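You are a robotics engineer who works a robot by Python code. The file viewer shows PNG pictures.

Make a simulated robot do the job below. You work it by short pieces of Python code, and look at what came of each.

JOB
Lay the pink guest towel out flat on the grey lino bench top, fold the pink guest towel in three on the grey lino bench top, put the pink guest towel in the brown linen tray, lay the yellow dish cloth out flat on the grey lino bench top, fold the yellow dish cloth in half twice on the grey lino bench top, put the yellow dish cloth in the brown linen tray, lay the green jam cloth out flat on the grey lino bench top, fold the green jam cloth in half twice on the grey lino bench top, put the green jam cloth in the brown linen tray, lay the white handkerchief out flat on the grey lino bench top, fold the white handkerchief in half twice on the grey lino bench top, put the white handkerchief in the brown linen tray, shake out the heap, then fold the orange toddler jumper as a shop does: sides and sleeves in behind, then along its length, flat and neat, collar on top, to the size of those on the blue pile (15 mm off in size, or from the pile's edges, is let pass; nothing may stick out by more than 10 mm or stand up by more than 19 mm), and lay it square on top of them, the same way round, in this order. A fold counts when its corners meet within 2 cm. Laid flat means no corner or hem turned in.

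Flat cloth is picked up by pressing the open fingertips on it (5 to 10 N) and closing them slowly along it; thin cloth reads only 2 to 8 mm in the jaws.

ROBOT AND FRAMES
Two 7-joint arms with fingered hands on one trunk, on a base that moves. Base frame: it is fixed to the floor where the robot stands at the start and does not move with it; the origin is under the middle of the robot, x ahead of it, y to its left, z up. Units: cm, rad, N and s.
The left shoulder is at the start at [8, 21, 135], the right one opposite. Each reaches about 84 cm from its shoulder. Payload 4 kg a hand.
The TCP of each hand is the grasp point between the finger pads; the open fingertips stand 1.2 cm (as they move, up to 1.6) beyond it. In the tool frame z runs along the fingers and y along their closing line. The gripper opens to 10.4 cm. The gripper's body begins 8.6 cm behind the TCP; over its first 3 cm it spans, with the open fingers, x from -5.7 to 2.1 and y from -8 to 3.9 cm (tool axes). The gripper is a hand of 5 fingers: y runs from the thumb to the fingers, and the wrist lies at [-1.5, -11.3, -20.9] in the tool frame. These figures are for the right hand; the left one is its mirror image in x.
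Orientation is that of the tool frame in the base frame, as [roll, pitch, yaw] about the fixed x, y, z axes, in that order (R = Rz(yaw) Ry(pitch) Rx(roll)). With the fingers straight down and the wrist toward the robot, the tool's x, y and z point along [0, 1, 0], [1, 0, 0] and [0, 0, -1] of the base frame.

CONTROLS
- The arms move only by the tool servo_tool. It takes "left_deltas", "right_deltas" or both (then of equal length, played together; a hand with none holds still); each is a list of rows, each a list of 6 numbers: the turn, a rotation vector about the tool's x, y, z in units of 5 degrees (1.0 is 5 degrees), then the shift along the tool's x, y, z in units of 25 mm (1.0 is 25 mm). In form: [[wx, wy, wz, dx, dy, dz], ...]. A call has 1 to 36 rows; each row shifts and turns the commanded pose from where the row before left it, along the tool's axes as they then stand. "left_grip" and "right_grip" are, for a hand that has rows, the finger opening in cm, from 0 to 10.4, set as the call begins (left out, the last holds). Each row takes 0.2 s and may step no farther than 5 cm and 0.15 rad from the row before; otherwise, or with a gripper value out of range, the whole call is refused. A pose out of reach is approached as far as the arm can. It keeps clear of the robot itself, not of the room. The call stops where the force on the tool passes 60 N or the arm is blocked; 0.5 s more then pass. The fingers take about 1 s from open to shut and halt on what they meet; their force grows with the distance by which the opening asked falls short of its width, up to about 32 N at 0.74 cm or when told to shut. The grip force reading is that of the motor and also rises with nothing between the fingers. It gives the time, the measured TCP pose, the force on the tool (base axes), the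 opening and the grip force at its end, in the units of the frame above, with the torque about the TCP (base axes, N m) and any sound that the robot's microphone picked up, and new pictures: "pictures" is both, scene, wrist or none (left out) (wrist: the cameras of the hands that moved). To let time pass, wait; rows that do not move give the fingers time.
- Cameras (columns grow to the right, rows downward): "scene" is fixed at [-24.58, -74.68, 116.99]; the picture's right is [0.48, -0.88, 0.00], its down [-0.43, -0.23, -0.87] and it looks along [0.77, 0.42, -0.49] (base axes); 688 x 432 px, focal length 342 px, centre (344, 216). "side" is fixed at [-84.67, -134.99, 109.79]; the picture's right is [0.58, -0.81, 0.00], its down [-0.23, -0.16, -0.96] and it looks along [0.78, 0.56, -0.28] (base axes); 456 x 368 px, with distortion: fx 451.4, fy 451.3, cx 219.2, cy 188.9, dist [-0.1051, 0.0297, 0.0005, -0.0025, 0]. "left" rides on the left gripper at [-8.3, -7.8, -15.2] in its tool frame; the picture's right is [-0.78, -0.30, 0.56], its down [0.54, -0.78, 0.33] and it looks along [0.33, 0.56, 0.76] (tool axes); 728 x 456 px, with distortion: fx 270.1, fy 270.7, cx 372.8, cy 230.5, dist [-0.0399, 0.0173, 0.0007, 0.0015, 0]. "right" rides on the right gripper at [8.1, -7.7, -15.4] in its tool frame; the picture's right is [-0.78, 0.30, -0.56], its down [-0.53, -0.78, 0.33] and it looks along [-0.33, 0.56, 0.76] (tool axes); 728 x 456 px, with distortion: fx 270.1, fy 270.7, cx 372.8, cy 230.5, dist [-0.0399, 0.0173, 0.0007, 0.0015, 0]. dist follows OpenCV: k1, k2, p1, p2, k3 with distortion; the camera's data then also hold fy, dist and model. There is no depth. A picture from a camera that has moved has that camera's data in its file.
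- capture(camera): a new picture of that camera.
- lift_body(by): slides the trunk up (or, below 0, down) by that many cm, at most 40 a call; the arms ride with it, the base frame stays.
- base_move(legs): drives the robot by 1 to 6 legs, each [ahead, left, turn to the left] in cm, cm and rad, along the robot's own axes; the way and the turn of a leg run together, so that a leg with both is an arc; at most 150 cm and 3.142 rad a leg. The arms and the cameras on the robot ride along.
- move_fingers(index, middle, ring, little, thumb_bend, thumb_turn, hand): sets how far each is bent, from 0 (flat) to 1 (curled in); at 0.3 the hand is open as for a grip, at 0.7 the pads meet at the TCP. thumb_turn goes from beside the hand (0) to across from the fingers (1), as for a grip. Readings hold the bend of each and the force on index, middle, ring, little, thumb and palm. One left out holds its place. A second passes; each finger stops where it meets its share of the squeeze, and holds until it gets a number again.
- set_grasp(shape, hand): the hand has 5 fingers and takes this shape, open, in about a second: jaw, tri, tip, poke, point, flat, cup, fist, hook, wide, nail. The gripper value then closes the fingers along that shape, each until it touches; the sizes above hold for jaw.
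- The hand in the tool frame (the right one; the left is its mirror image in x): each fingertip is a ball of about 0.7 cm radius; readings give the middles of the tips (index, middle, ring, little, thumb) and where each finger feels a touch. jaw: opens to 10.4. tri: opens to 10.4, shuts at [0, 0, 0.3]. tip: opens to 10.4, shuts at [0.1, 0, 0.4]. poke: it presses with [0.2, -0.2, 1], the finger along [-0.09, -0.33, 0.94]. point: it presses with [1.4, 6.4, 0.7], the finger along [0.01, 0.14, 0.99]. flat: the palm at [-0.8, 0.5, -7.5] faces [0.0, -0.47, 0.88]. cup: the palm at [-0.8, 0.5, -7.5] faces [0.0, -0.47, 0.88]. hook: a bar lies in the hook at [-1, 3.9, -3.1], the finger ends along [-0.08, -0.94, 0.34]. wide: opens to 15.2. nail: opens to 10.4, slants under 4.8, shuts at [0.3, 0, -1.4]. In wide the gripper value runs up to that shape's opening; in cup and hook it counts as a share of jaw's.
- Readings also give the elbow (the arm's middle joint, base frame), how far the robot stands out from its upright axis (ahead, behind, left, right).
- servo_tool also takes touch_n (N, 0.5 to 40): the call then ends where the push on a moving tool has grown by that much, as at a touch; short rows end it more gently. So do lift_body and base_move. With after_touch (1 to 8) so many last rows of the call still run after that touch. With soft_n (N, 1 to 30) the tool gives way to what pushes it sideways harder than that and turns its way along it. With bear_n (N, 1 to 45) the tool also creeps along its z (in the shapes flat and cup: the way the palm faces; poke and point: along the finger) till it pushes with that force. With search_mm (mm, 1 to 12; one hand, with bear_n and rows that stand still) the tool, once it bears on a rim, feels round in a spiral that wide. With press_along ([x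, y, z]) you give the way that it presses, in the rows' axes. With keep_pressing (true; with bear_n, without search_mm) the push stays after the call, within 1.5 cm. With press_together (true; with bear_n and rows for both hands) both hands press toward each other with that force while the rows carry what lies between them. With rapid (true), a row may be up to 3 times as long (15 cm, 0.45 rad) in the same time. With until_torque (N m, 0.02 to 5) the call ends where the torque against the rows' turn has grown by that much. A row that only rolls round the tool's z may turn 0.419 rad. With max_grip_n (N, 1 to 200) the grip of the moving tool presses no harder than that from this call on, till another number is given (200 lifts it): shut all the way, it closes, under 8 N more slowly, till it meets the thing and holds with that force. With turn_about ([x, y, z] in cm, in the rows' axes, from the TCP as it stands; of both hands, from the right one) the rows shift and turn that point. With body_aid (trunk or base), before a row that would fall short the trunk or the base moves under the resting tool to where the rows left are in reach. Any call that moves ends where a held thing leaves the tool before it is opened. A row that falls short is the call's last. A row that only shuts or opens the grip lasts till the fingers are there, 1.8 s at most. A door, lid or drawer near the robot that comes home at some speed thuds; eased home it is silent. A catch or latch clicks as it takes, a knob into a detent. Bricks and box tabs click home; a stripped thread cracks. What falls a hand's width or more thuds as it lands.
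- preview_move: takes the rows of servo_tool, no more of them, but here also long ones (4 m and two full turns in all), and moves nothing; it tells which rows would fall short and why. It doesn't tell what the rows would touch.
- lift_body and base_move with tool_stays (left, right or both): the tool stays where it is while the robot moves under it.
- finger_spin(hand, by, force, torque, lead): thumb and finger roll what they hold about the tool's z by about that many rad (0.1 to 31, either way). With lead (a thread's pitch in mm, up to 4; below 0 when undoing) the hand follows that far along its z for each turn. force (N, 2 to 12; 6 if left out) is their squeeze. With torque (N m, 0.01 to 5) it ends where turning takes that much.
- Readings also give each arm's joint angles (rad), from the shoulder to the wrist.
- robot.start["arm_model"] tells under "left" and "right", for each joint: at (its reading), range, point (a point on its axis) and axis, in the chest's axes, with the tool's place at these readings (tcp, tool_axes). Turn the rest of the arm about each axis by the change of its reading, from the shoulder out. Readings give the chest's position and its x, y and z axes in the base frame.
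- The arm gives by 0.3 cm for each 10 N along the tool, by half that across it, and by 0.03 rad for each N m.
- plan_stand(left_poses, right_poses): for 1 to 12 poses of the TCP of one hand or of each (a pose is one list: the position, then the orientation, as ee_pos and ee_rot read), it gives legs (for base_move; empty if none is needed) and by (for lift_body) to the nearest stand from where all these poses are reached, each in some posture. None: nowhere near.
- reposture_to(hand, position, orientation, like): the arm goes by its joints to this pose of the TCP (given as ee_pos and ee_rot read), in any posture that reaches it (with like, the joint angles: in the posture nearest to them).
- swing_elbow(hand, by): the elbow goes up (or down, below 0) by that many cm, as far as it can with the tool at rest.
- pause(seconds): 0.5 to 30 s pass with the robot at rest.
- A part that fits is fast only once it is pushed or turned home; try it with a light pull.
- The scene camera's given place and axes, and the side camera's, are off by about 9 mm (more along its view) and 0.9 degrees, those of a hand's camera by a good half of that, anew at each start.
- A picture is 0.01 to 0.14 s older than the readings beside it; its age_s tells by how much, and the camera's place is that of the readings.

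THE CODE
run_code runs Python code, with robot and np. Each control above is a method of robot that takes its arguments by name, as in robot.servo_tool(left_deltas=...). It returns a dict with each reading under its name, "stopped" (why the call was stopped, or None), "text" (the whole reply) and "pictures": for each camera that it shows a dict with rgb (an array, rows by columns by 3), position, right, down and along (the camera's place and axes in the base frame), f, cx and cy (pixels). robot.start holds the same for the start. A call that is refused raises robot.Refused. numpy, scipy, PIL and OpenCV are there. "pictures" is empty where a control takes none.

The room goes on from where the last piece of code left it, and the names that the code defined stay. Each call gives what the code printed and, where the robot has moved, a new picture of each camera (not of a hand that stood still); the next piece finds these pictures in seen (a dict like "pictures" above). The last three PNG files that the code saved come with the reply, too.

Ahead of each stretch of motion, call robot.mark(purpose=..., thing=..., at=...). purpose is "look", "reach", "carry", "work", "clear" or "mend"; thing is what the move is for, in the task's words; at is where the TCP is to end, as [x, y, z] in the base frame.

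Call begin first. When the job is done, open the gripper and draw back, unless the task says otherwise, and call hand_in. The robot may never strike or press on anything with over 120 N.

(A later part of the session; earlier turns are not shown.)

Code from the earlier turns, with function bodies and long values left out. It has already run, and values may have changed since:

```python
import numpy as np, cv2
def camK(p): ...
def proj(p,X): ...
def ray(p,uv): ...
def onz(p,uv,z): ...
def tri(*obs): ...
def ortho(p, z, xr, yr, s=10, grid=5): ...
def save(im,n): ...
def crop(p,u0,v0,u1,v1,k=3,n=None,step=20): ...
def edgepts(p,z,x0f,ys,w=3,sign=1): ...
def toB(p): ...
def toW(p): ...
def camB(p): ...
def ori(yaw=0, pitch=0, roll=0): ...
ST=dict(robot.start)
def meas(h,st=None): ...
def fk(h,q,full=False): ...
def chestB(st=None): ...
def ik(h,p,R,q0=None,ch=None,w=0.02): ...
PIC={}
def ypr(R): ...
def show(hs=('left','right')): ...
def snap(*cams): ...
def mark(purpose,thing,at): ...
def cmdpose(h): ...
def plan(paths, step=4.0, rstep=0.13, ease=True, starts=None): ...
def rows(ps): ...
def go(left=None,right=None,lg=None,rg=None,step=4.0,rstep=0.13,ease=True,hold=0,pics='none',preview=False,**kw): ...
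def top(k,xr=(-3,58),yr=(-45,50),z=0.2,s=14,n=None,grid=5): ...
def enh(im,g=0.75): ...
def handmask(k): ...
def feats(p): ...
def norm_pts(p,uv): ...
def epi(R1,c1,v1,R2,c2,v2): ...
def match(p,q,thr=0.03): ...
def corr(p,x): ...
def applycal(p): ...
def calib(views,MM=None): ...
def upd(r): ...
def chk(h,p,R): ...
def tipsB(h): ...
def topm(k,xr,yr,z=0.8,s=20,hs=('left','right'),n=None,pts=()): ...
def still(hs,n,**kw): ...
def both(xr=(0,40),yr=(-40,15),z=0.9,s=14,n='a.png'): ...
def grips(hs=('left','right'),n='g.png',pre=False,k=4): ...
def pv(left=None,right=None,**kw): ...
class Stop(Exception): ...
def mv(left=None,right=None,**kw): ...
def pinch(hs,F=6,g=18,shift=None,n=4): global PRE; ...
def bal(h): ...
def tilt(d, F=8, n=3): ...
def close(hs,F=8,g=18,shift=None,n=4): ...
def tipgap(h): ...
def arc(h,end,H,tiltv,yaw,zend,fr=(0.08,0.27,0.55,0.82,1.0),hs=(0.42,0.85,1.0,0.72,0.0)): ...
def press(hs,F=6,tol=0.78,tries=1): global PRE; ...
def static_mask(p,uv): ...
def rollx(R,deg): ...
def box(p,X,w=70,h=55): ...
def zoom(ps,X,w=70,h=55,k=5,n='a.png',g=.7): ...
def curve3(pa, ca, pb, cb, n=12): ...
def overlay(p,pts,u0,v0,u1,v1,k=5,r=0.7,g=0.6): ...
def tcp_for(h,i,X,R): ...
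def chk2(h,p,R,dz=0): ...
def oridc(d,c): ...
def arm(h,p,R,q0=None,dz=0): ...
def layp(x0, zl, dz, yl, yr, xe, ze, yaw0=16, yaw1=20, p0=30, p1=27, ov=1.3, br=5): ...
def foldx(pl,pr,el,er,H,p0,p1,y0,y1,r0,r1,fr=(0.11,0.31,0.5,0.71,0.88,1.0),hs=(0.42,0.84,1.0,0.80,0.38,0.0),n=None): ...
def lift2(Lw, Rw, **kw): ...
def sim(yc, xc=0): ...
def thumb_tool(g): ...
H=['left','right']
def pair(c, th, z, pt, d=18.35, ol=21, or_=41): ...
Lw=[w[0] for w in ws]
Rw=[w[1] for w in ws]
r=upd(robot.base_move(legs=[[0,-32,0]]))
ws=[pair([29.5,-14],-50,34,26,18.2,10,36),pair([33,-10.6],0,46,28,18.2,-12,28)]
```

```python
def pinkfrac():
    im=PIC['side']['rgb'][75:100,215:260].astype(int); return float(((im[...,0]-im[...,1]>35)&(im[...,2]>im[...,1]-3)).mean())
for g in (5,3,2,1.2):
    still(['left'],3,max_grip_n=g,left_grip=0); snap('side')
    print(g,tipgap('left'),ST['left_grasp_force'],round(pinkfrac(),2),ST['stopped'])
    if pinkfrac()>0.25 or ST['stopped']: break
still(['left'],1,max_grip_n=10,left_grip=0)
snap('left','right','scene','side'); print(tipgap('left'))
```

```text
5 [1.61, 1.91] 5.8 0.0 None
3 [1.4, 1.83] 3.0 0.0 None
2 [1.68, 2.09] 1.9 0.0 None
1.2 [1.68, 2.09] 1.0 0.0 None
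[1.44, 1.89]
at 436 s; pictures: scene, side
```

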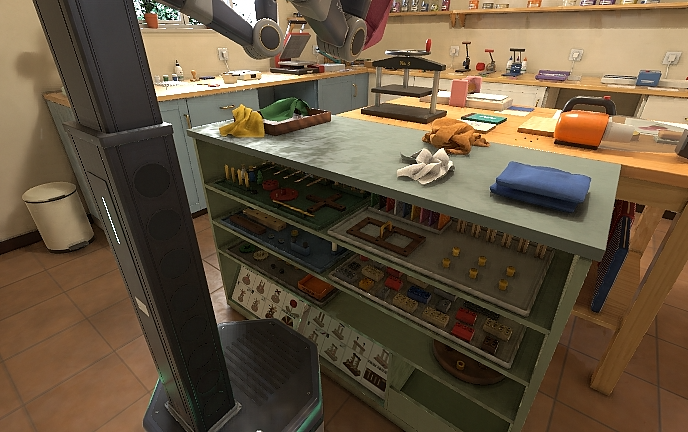

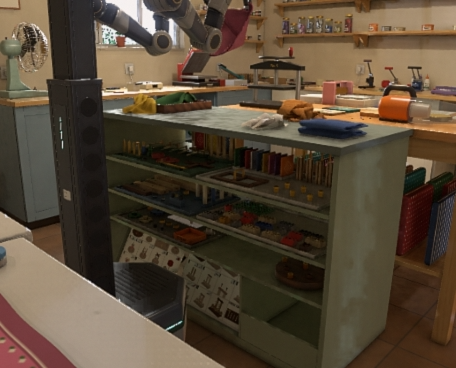

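```python
Lw=[([33,-2.2,38.5],ori(-12,20,-35)),([33,-9.5,31],oridc([0.1,-1,-0.3],[1,0.1,0.05]))]
Rw=[([33,-17,47.5],ori(30,20)),([33,-14,47.8],ori(30,12))]
for (a,A_),(b,B_) in zip(Lw,Rw): print(np.linalg.norm(np.array(a)-b).round(1)); arm('left',a,A_); arm('right',b,B_)
mark('mend','pink guest towel',Lw[-1][0])
mv(left=Lw,right=Rw,hold=2)
show(); snap('left','right','scene','side')
```

```text
17.3
left [33. -2. 38.] err 0.0 elb [ 2.  3. 28.] wr [20. 14. 50.] cam [21.  2. 52.] q [-0.25  1.06  0.54  1.44  0.39 -1.64 -0.14] margin 0.37 j5
right [ 33. -17.  48.] err 0.0 elb [  6. -24.  36.] wr [ 18. -27.  63.] cam [ 18. -16.  59.] q [-0.28  1.36  0.24  1.33  0.11 -1.74 -0.34] margin 0.26 j5
17.4
left [ 33. -10.  31.] err 0.0 elb [-5. -1. 22.] wr [20. 10. 35.] cam [24.  2. 43.] q [-0.52  0.78  0.82  1.42  0.64 -1.3   0.25] margin 0.70 j5
right [ 33. -14.  48.] err 0.0 elb [  6. -22.  39.] wr [ 20. -23.  66.] cam [ 20. -12.  61.] q [-0.32  1.47  0.18  1.15  0.05 -1.78 -0.27] margin 0.22 j5
left p [32.9  -9.6  31.07] ypr [  5.1   2.8 -73.6] F [ 0.2 -0.2 -0.1] gap 0.0 gf 10.5 ff [0.0, 0.0, 0.0, 0.0, 0.0, 0.0] elb [-5. -2. 23.]
right p [ 33.   -14.01  47.68] ypr [30.2 12.1 -0.2] F [0.9 0.3 0. ] gap 0.0 gf 10.6 ff [0.0, 0.0, 0.1, 0.1, 0.0, 0.0] elb [  6. -22.  39.]
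at 440 s; pictures: scene, right, left, side
```

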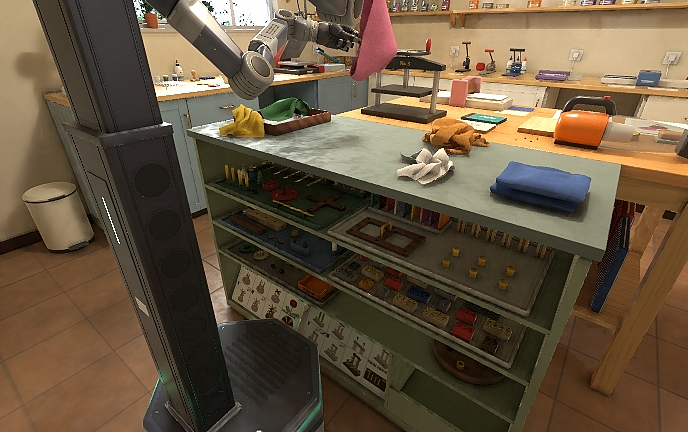

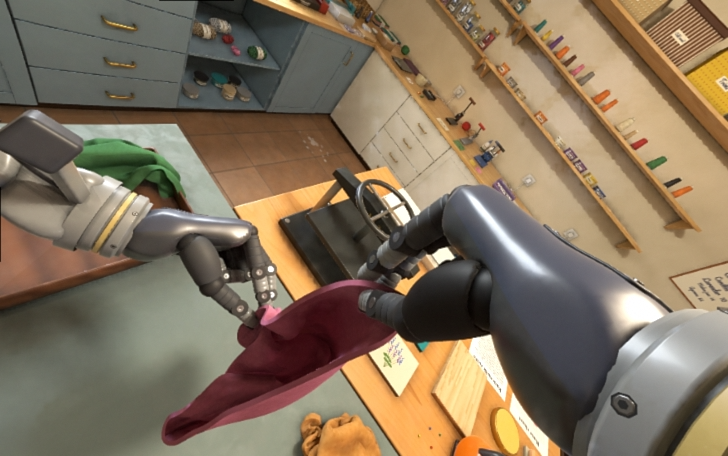

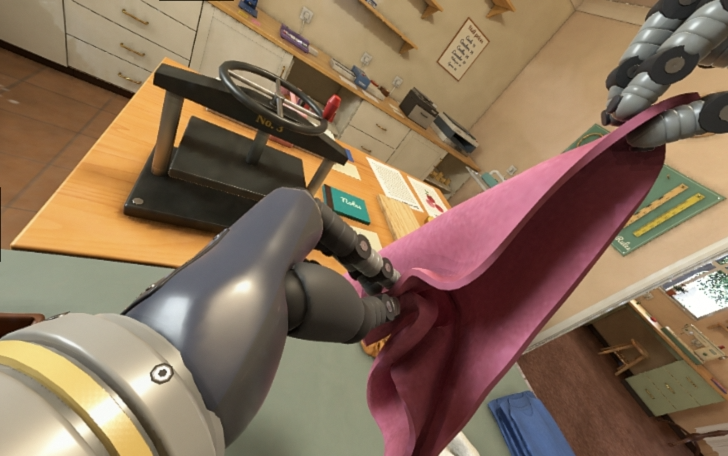

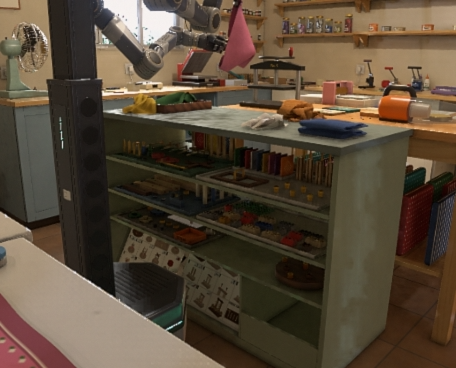

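```python
p,R=meas('left')
go(left=[(p+[0,0,-1.2],R)],lg=5,hold=8,step=0.6)
show(); snap('left','right','scene','side')
save(overlay(PIC['left'],tipsB('left'),290,180,510,420,4),'a.png')
save(enh(crop(PIC['right'],160,220,400,420,4),.6),'b.png')
```

```text
left p [32.94 -9.45 29.8 ] ypr [  5.1   2.8 -73.6] F [ 0.2  0.1 -0.5] gap 5.08 gf 0.1 ff [0.0, 0.1, 0.0, 0.0, 0.1, 0.0] elb [-6. -3. 23.]
right p [ 33.   -14.    47.68] ypr [30.2 12.1 -0.2] F [-0.5  0.2 -1.7] gap 0.0 gf 10.4 ff [0.0, 0.1, 0.1, 0.0, 0.0, 0.0] elb [  6. -22.  39.]
at 444 s; pictures: scene, left, side, a.png, b.png
```

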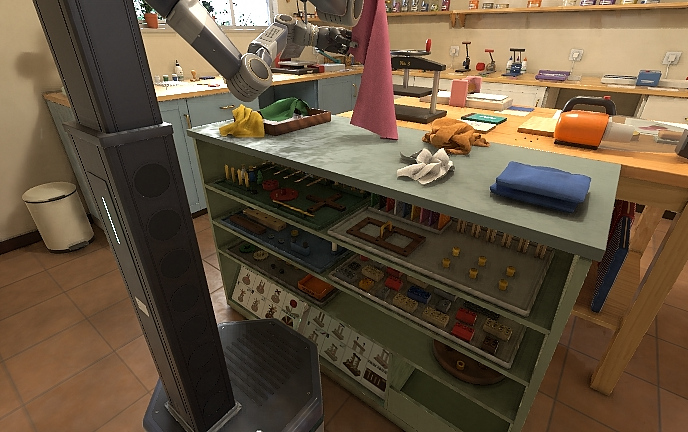

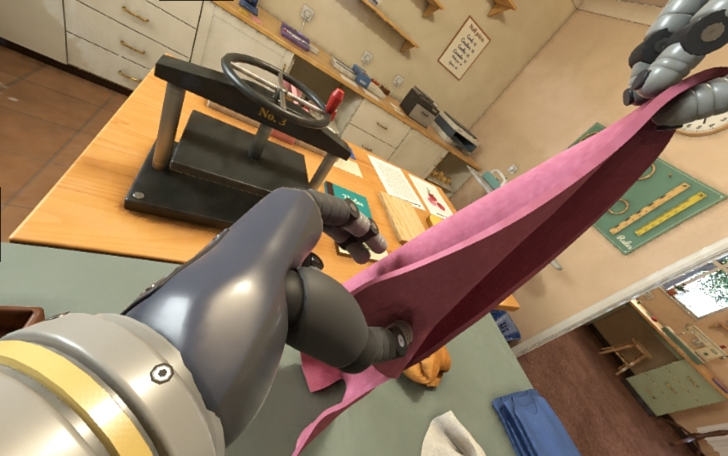

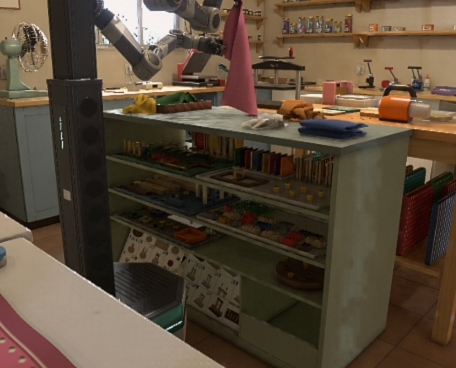

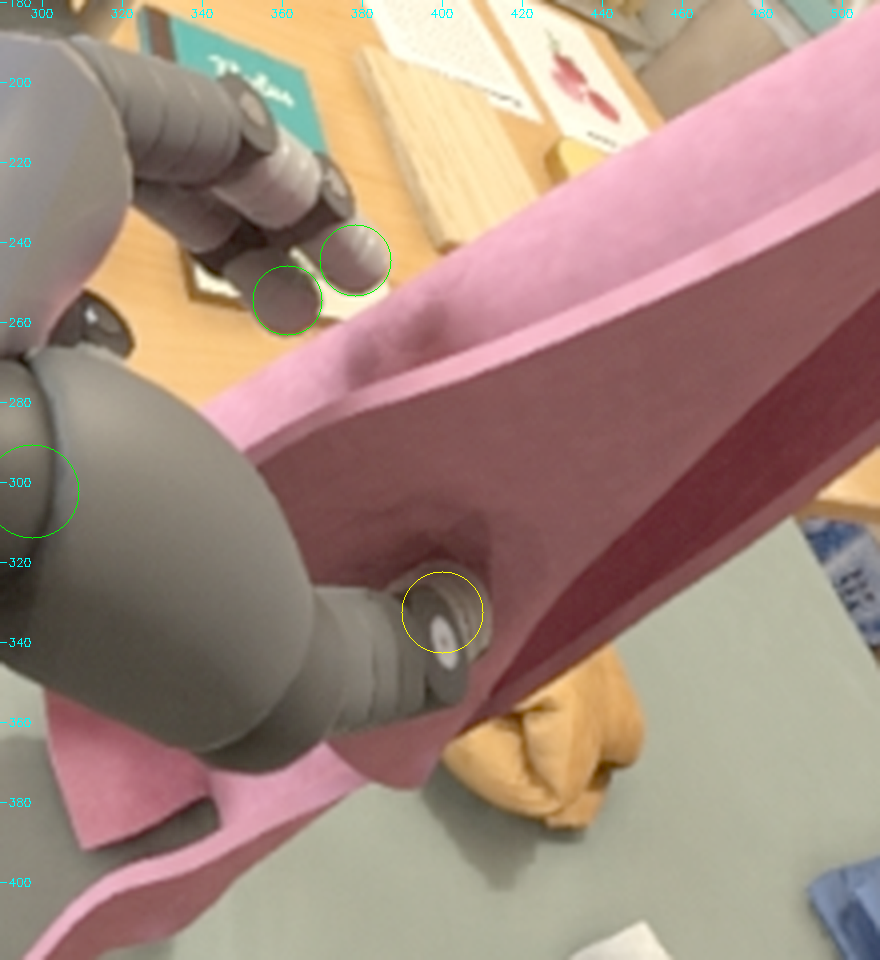

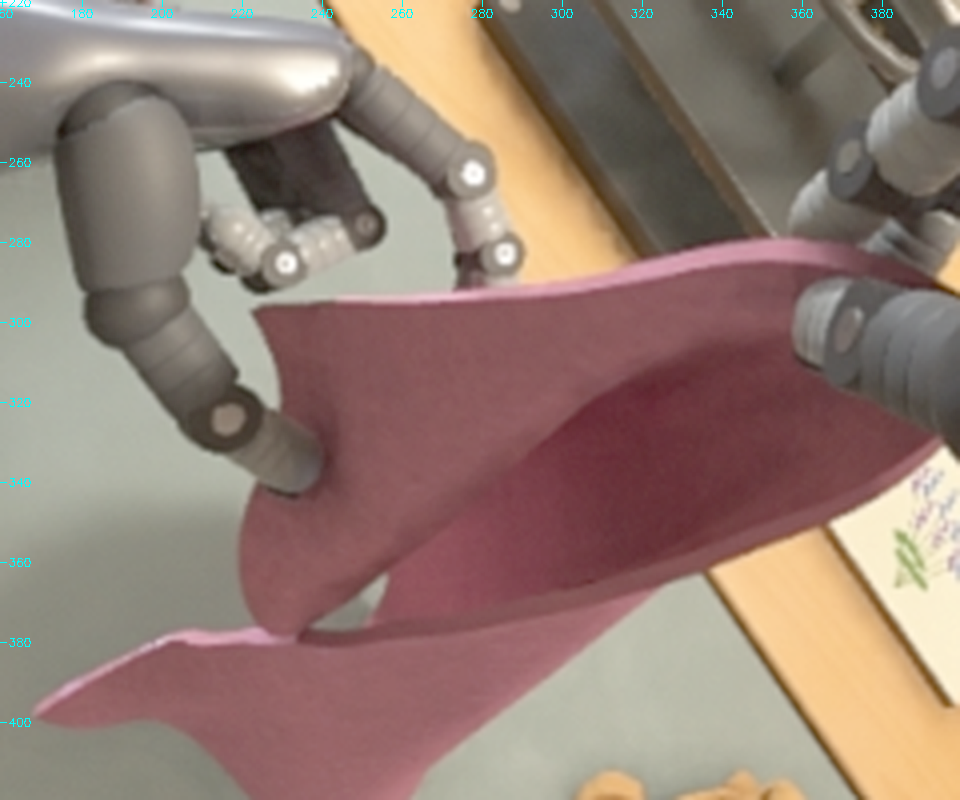

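```python
L,Rr_=PIC['left'],PIC['right']
hr=[(222,297),(245,294),(280,293),(310,289),(340,281)]
hl=[(325,308),(350,293),(380,277),(420,264),(470,243),(520,217),(580,176)]
print(curve3(Rr_,hr,L,hl,8).round(1))
print('fold',*tri((L,(393,376)),(Rr_,(229,378))))
print(tipsB('left').round(1))
```

```text
[[ 31.7  -5.8  28.1]
 [ 32.2  -7.   30.2]
 [ 30.6  -8.8  37.1]
 [ 30.5  -9.8  39.9]
 [ 30.7 -10.6  41.8]
 [ 31.3 -11.3  42.4]
 [ 32.1 -12.   42.7]
 [ 32.8 -12.7  43.1]]
fold [ 28.79799036 -13.73209726  23.77681581] [0.02, 0.02]
[[ 36.1  -9.8  30.6]
 [ 36.3  -9.3  29. ]
 [ 31.7  -3.6  28.9]
 [ 31.5  -2.5  27.9]
 [ 29.7 -10.   29.6]]
at 444 s; pictures: none, as the robot has not moved
```

```python
p,R=meas('left')
go(left=[(p+[-0.7,0.6,0.1],R)],lg=0,max_grip_n=9,step=0.5,hold=4)
print(tipgap('left'),ST['left_grasp_force'])
Lw=[([33,-3.5,38.5],ori(-12,20,-35)),([36,-1.4,48.5],ori(-20,28))]
Rw=[([33.5,-17,48.5],ori(28,20)),([36,-19.2,48.5],ori(26,28))]
mark('mend','pink guest towel',Lw[-1][0])
mv(left=Lw,right=Rw,hold=3)
show(); print({h:tipgap(h) for h in H}); snap('left','right','scene','side')
```

```text
[1.68, 1.93] 0.2
left p [35.69 -1.51 48.84] ypr [-20.2  28.    0.1] F [-0.2 -3.5 -0.1] gap 0.0 gf 9.2 ff [0.0, 0.0, 0.1, 0.1, 0.1, 0.0] elb [ 5.  3. 35.]
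right p [ 36.07 -18.96  48.36] ypr [26.4 27.9  0.5] F [-1.3  3.  -0.4] gap 0.0 gf 11.0 ff [0.1, 0.0, 0.1, 0.0, 0.1, 0.0] elb [  5. -25.  35.]
{'left': [1.11, 1.41], 'right': [1.49, 1.63]}
at 452 s; pictures: scene, right, left, side
```

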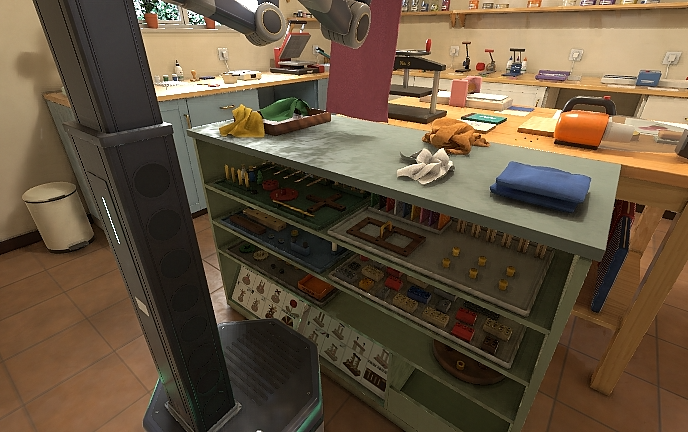

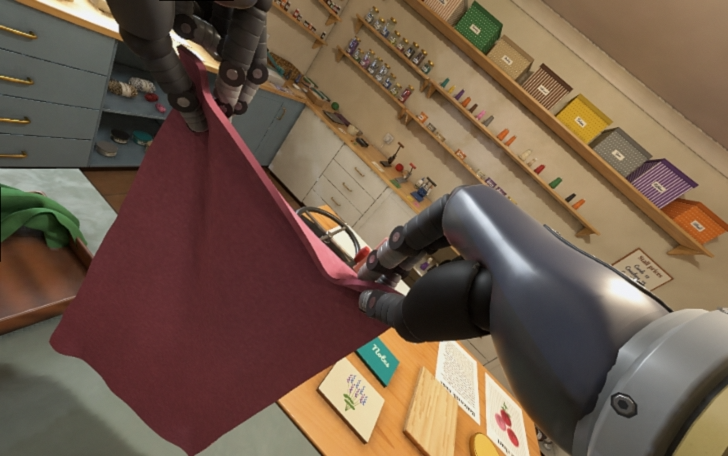

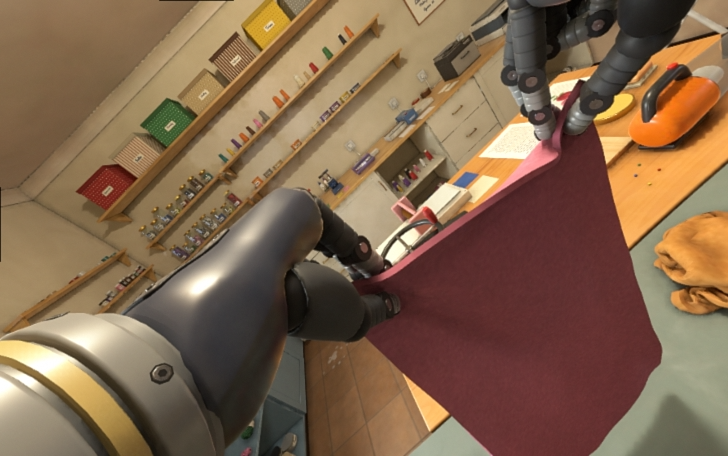

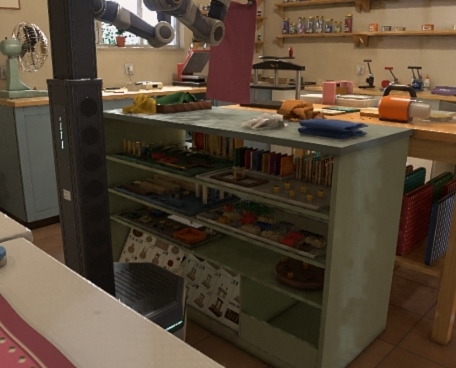

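```python
L,Rr_,S,D=PIC['left'],PIC['right'],PIC['scene'],PIC['side']
save(np.hstack([enh(crop(Rr_,130,30,260,170,5,step=10),.6),enh(crop(L,500,50,630,190,5,step=10),.6)]),'a.png')
save(np.hstack([enh(crop(S,315,30,415,145,6,step=10),.6),enh(crop(D,185,0,285,115,6,step=10),.6)]),'b.png')
print('LB',*tri((Rr_,(50,343)),(S,(330,113)),(D,(208,100))))
print('RB',*tri((L,(661,355)),(S,(388,122)),(D,(248,101))))
print('B',*tri((Rr_,(178,46)),(L,(352,283))))
```

```text
LB [34.76351186  5.40976441  4.34648015] [1.14, 0.69, 0.6]
RB [ 36.66198352 -19.37951514   5.09956994] [1.51, 0.65, 1.08]
B [32.2205394  -1.22942428 52.28353508] [0.18, 0.18]
at 452 s; pictures: a.png, b.png
```

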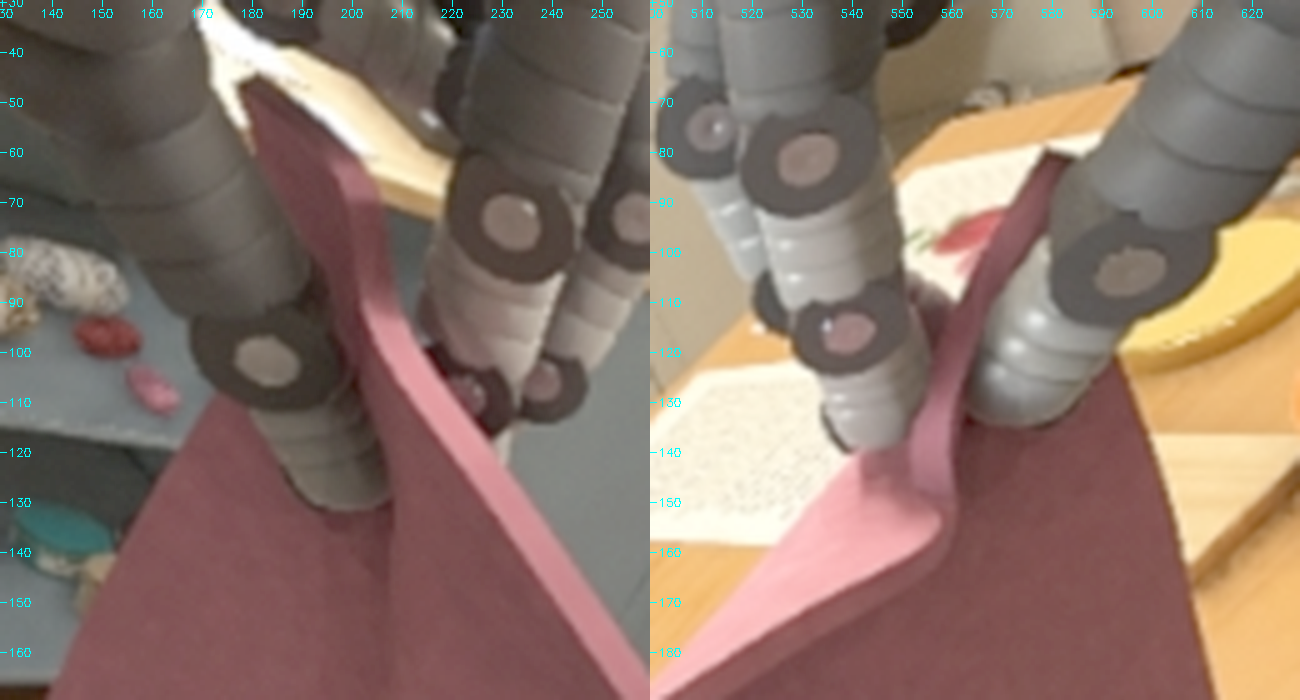

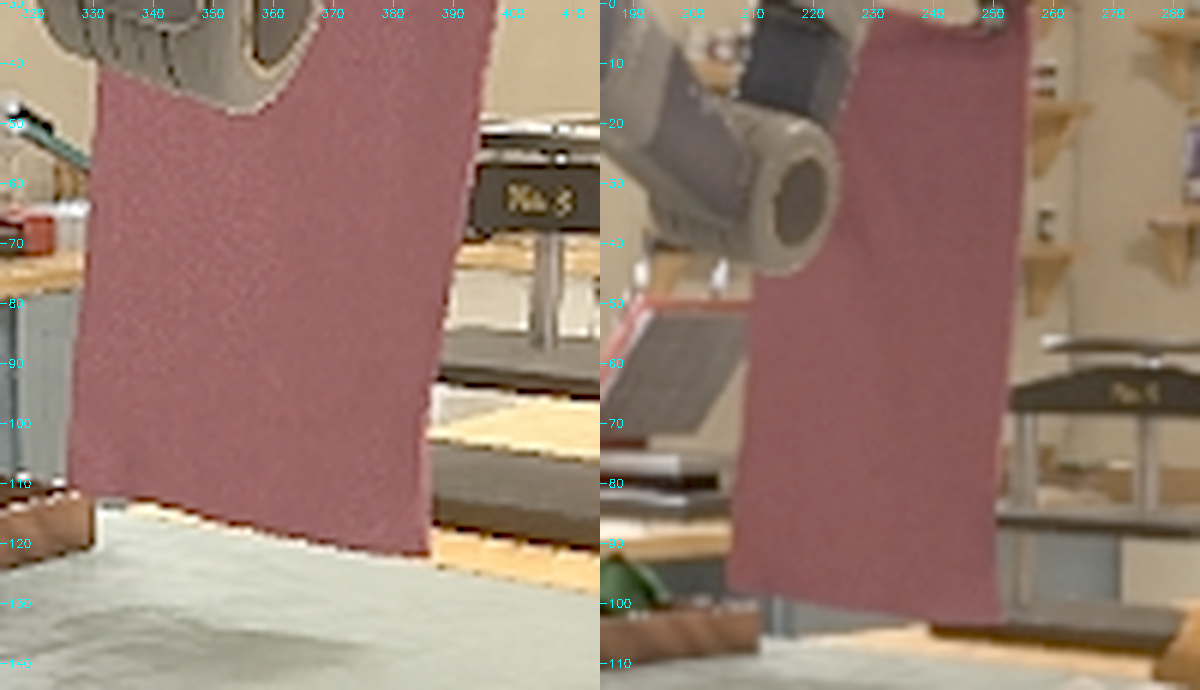

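```python
print('LB',*tri((Rr_,(50,343)),(S,(326,111)),(D,(206,98))))
print('RB',*tri((L,(661,355)),(S,(386,122)),(D,(251,103))))
mark('mend','pink guest towel',[51.5,-2,45.5])
mv(left=[([42,-2,46.8],ori(-20,28)),([51.3,-2,45.6],ori(-17,30))],right=[([42,-18.8,48.6],ori(24,28)),([51.3,-18.8,47.4],ori(20,30))],step=2.5,hold=3)
show(); snap('left','right','scene','side')
L,Rr_,S,D=PIC['left'],PIC['right'],PIC['scene'],PIC['side']
save(np.hstack([enh(crop(S,340,30,440,145,6,step=10),.6),enh(crop(D,205,0,305,115,6,step=10),.6)]),'b.png')
```

```text
LB [34.04915311  5.7901765   5.14394226] [0.27, 0.22, 0.39]
RB [ 37.05975894 -19.46868431   4.5838362 ] [1.43, 1.24, 0.41]
left p [51.23 -2.03 45.46] ypr [-17.  30.   0.] F [ 0.1 -0.2  0.8] gap 0.0 gf 8.8 ff [0.0, 0.1, 0.0, 0.1, 0.1, 0.1] elb [ 7.  5. 41.]
right p [ 51.29 -19.06  47.52] ypr [20.1 30.  -0.3] F [-0.1  1.1 -0.4] gap 0.0 gf 10.8 ff [0.0, 0.1, 0.0, 0.1, 0.0, 0.0] elb [  7. -27.  43.]
at 456 s; pictures: scene, right, left, side, b.png
```

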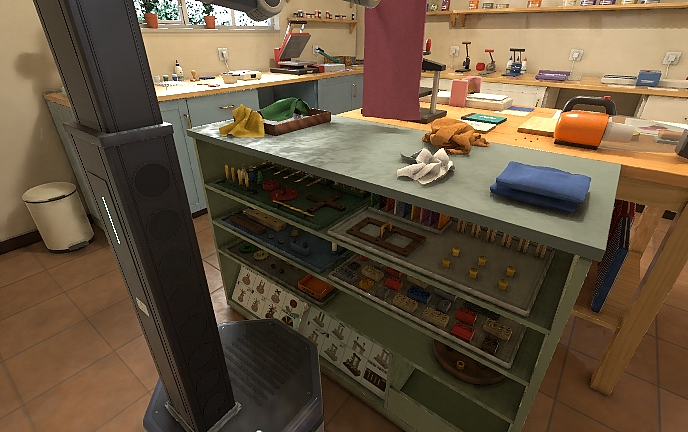

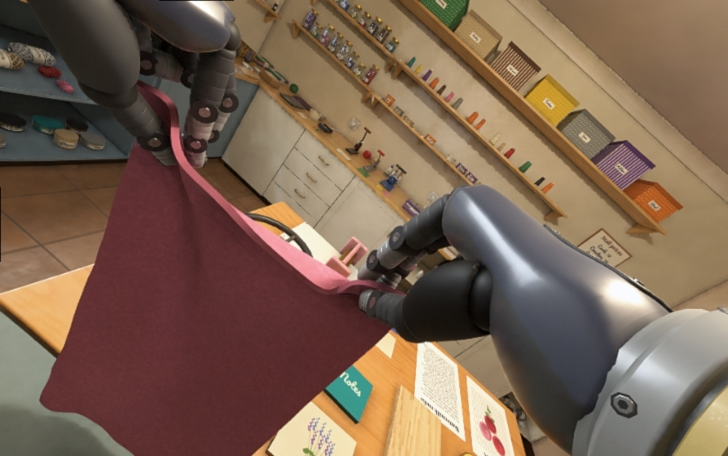

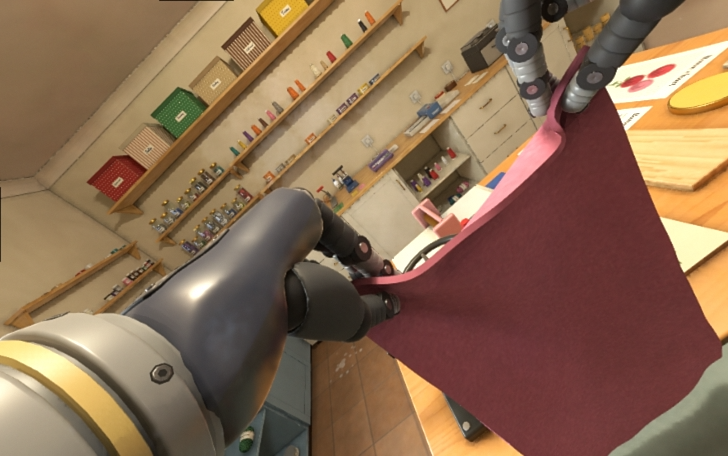

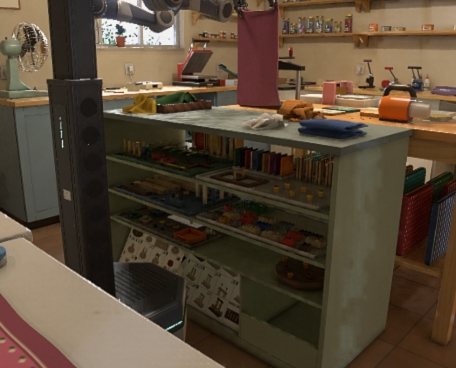

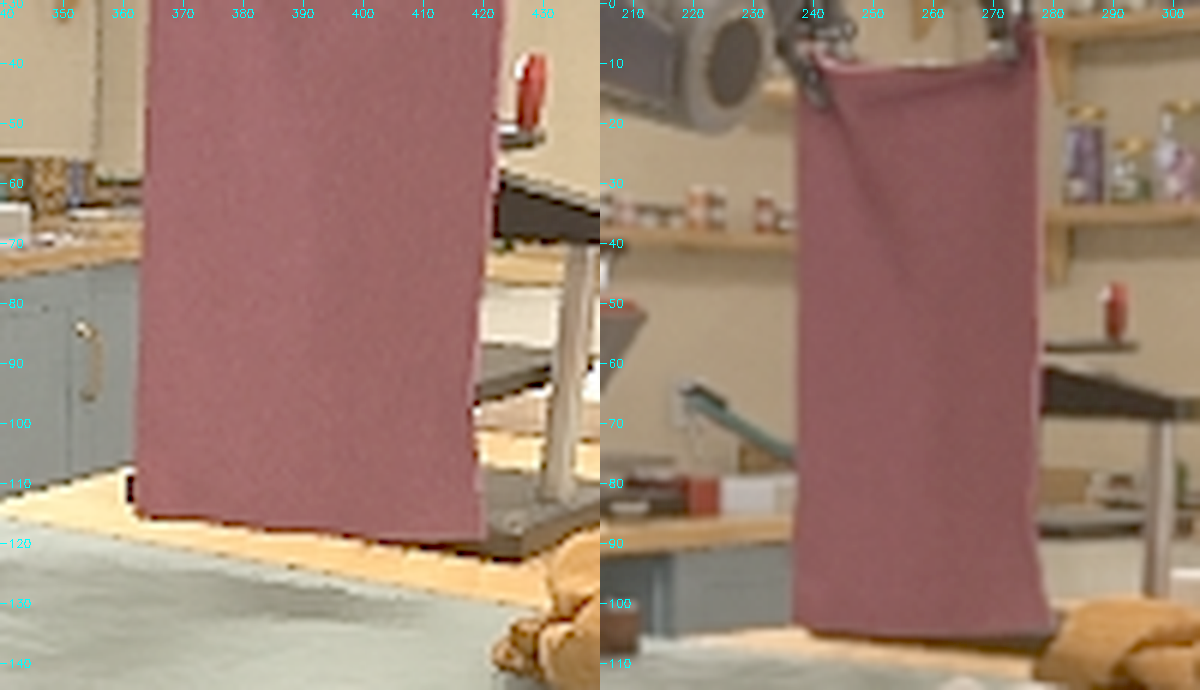

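```python
print('LB',*tri((Rr_,(41,402)),(S,(362,115.5))))
print('RB',*tri((L,(722,345)),(S,(420,119.5))))
yl,yr=-1.8,-18.7
Ol,Or=ori(-17,30),ori(20,30)
Lw=[([50.4,yl,43.8],Ol),([49,yl,42.5],Ol),([46,yl,41.7],Ol),([42,yl,38.4],Ol)]
Rw=[([50.4,yr,44.9],Or),([49,yr,43.6],Or),([46,yr,42.8],Or),([42,yr,39.5],Or)]
mark('mend','pink guest towel',[5.8,yl,3.3])
mv(left=Lw,right=Rw,step=1.8)
snap('scene'); save(enh(crop(PIC['scene'],335,70,435,140,9,step=10),.6),'b.png')
```

```text
LB [50.12916753  0.56103773  1.60224594] [0.13, 0.13]
RB [ 51.53828678 -24.97694873   3.9628399 ] [1.34, 1.34]
at 459 s; pictures: scene, right, left, side, b.png
```

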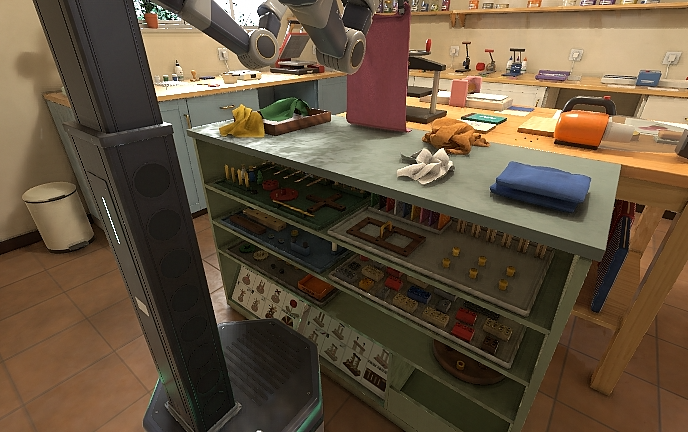

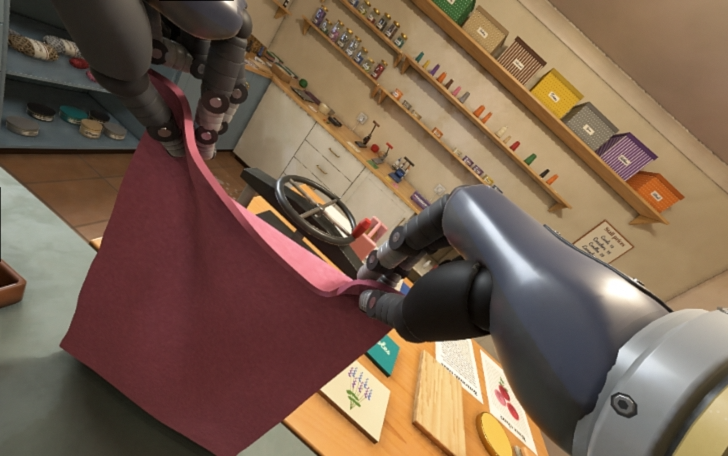

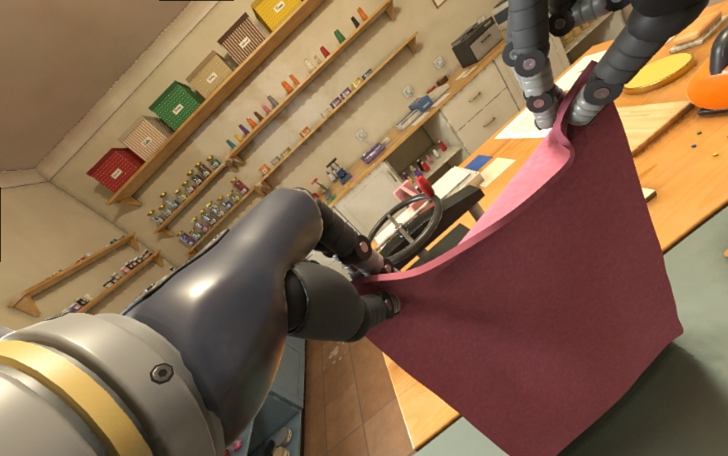

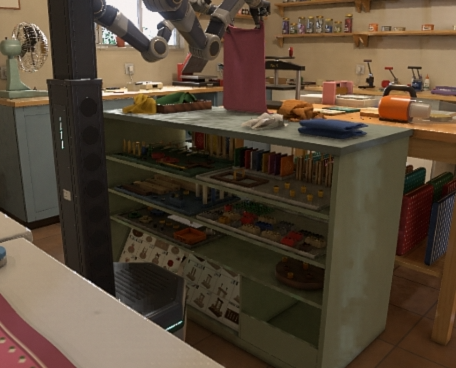

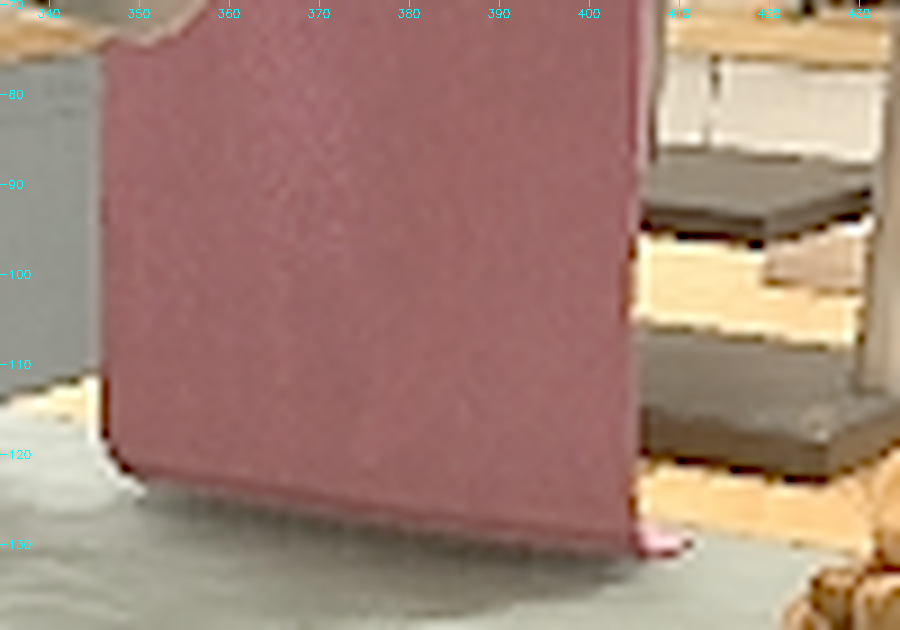

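```python
Lw=[([25,yl+0.3,21.2],ori(-19,29)),([9,yl+0.5,5.2],ori(-21,27)),([6.0,yl+0.5,3.2],ori(-21,27))]
Rw=[([25,yr+0.3,22.5],ori(22,29)),([9,yr+0.5,6.6],ori(23,27)),([4.7,yr+0.5,3.2],ori(23,27))]
mv(left=Lw,right=Rw,step=3,hold=4)
show(); print(tipgap('left'),tipgap('right')); snap('left','right','side','scene')
both((0,55),(-28,10),z=1.1,s=17)
```

```text
left p [ 5.94 -1.09  3.35] ypr [-20.9  26.7  -0.1] F [ 1.4  0.4 -0.3] gap 0.0 gf 9.1 ff [0.0, 0.0, 0.0, 0.0, 0.0, 0.0] elb [-40.  17.  21.]
right p [  4.74 -17.78   3.3 ] ypr [22.6 27.2  0.4] F [ 0.6 -0.2  0.2] gap 0.0 gf 10.8 ff [0.0, 0.1, 0.1, 0.0, 0.0, 0.1] elb [-40. -39.  21.]
[1.11, 1.41] [1.49, 1.63]
at 468 s; pictures: scene, right, left, side, a.png
```

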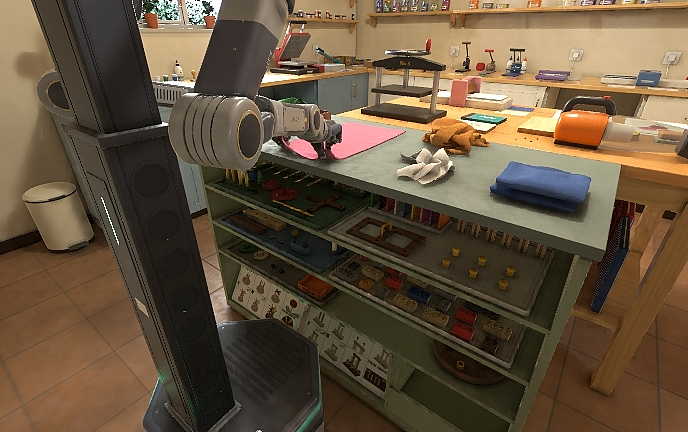

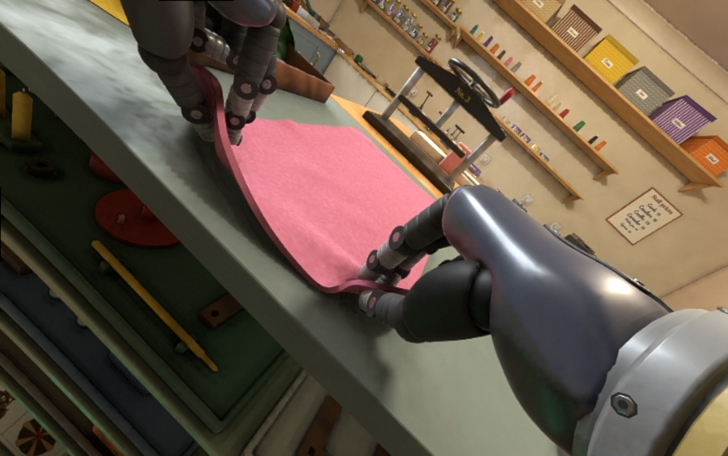

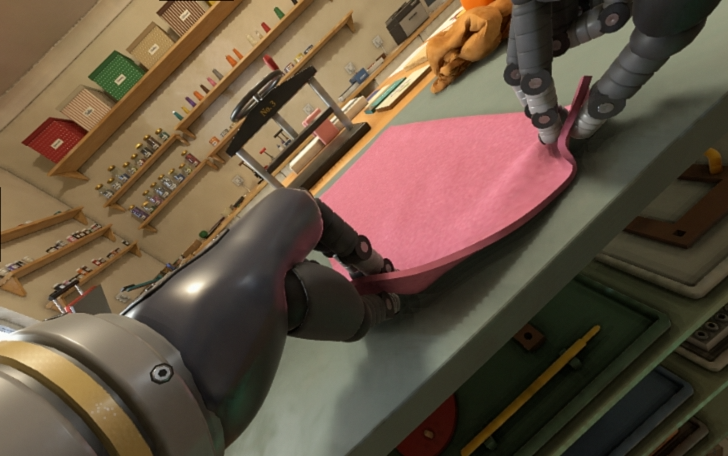

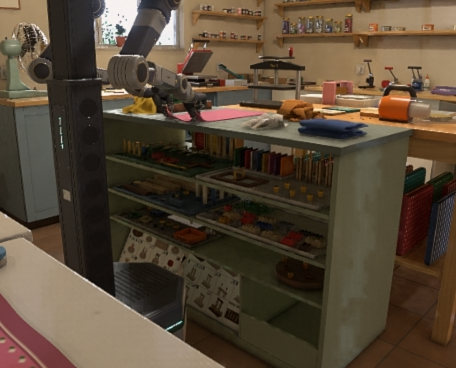

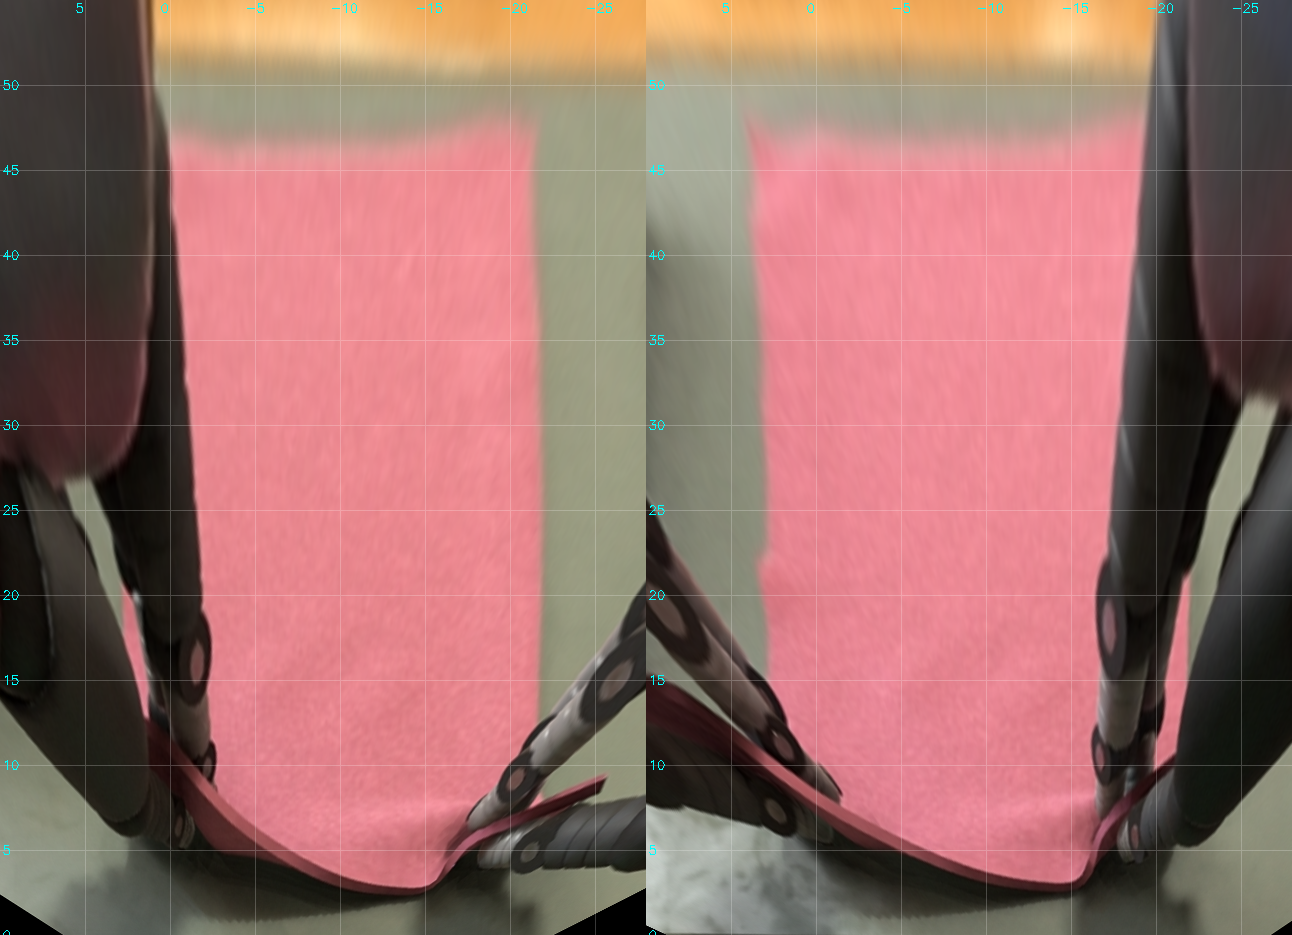

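```python
W=foldx([5.9,-1.1,3.3],[4.7,-17.9,3.3],[27.2,-1.0,3.7],[28.2,-17.8,3.7],8.6,27,-30,22,12,0,21)
mark('work','pink guest towel',[27.2,-1,3.7])
mv(left=W['left'],right=W['right'],step=3.2,hold=1)
show(); print(tipgap('left'),tipgap('right')); snap('left','right','side','scene')
both((10,52),(-28,10),z=1.4,s=17)
```

```text
left p [27.15 -1.05  3.71] ypr [-12.1 -29.8 -20.9] F [ 1.3 -0.3  0.5] gap 0.0 gf 9.5 ff [0.0, 0.0, 0.1, 0.0, 0.0, 0.0] elb [-2.  6. 23.]
right p [ 28.37 -17.98   3.75] ypr [ 11.7 -30.   20.4] F [-0.4  0.6  0.2] gap 0.0 gf 10.7 ff [0.0, 0.1, 0.0, 0.0, 0.0, 0.1] elb [ -0. -27.  24.]
[1.1, 1.48] [1.5, 1.49]
at 473 s; pictures: scene, right, left, side, a.png
```

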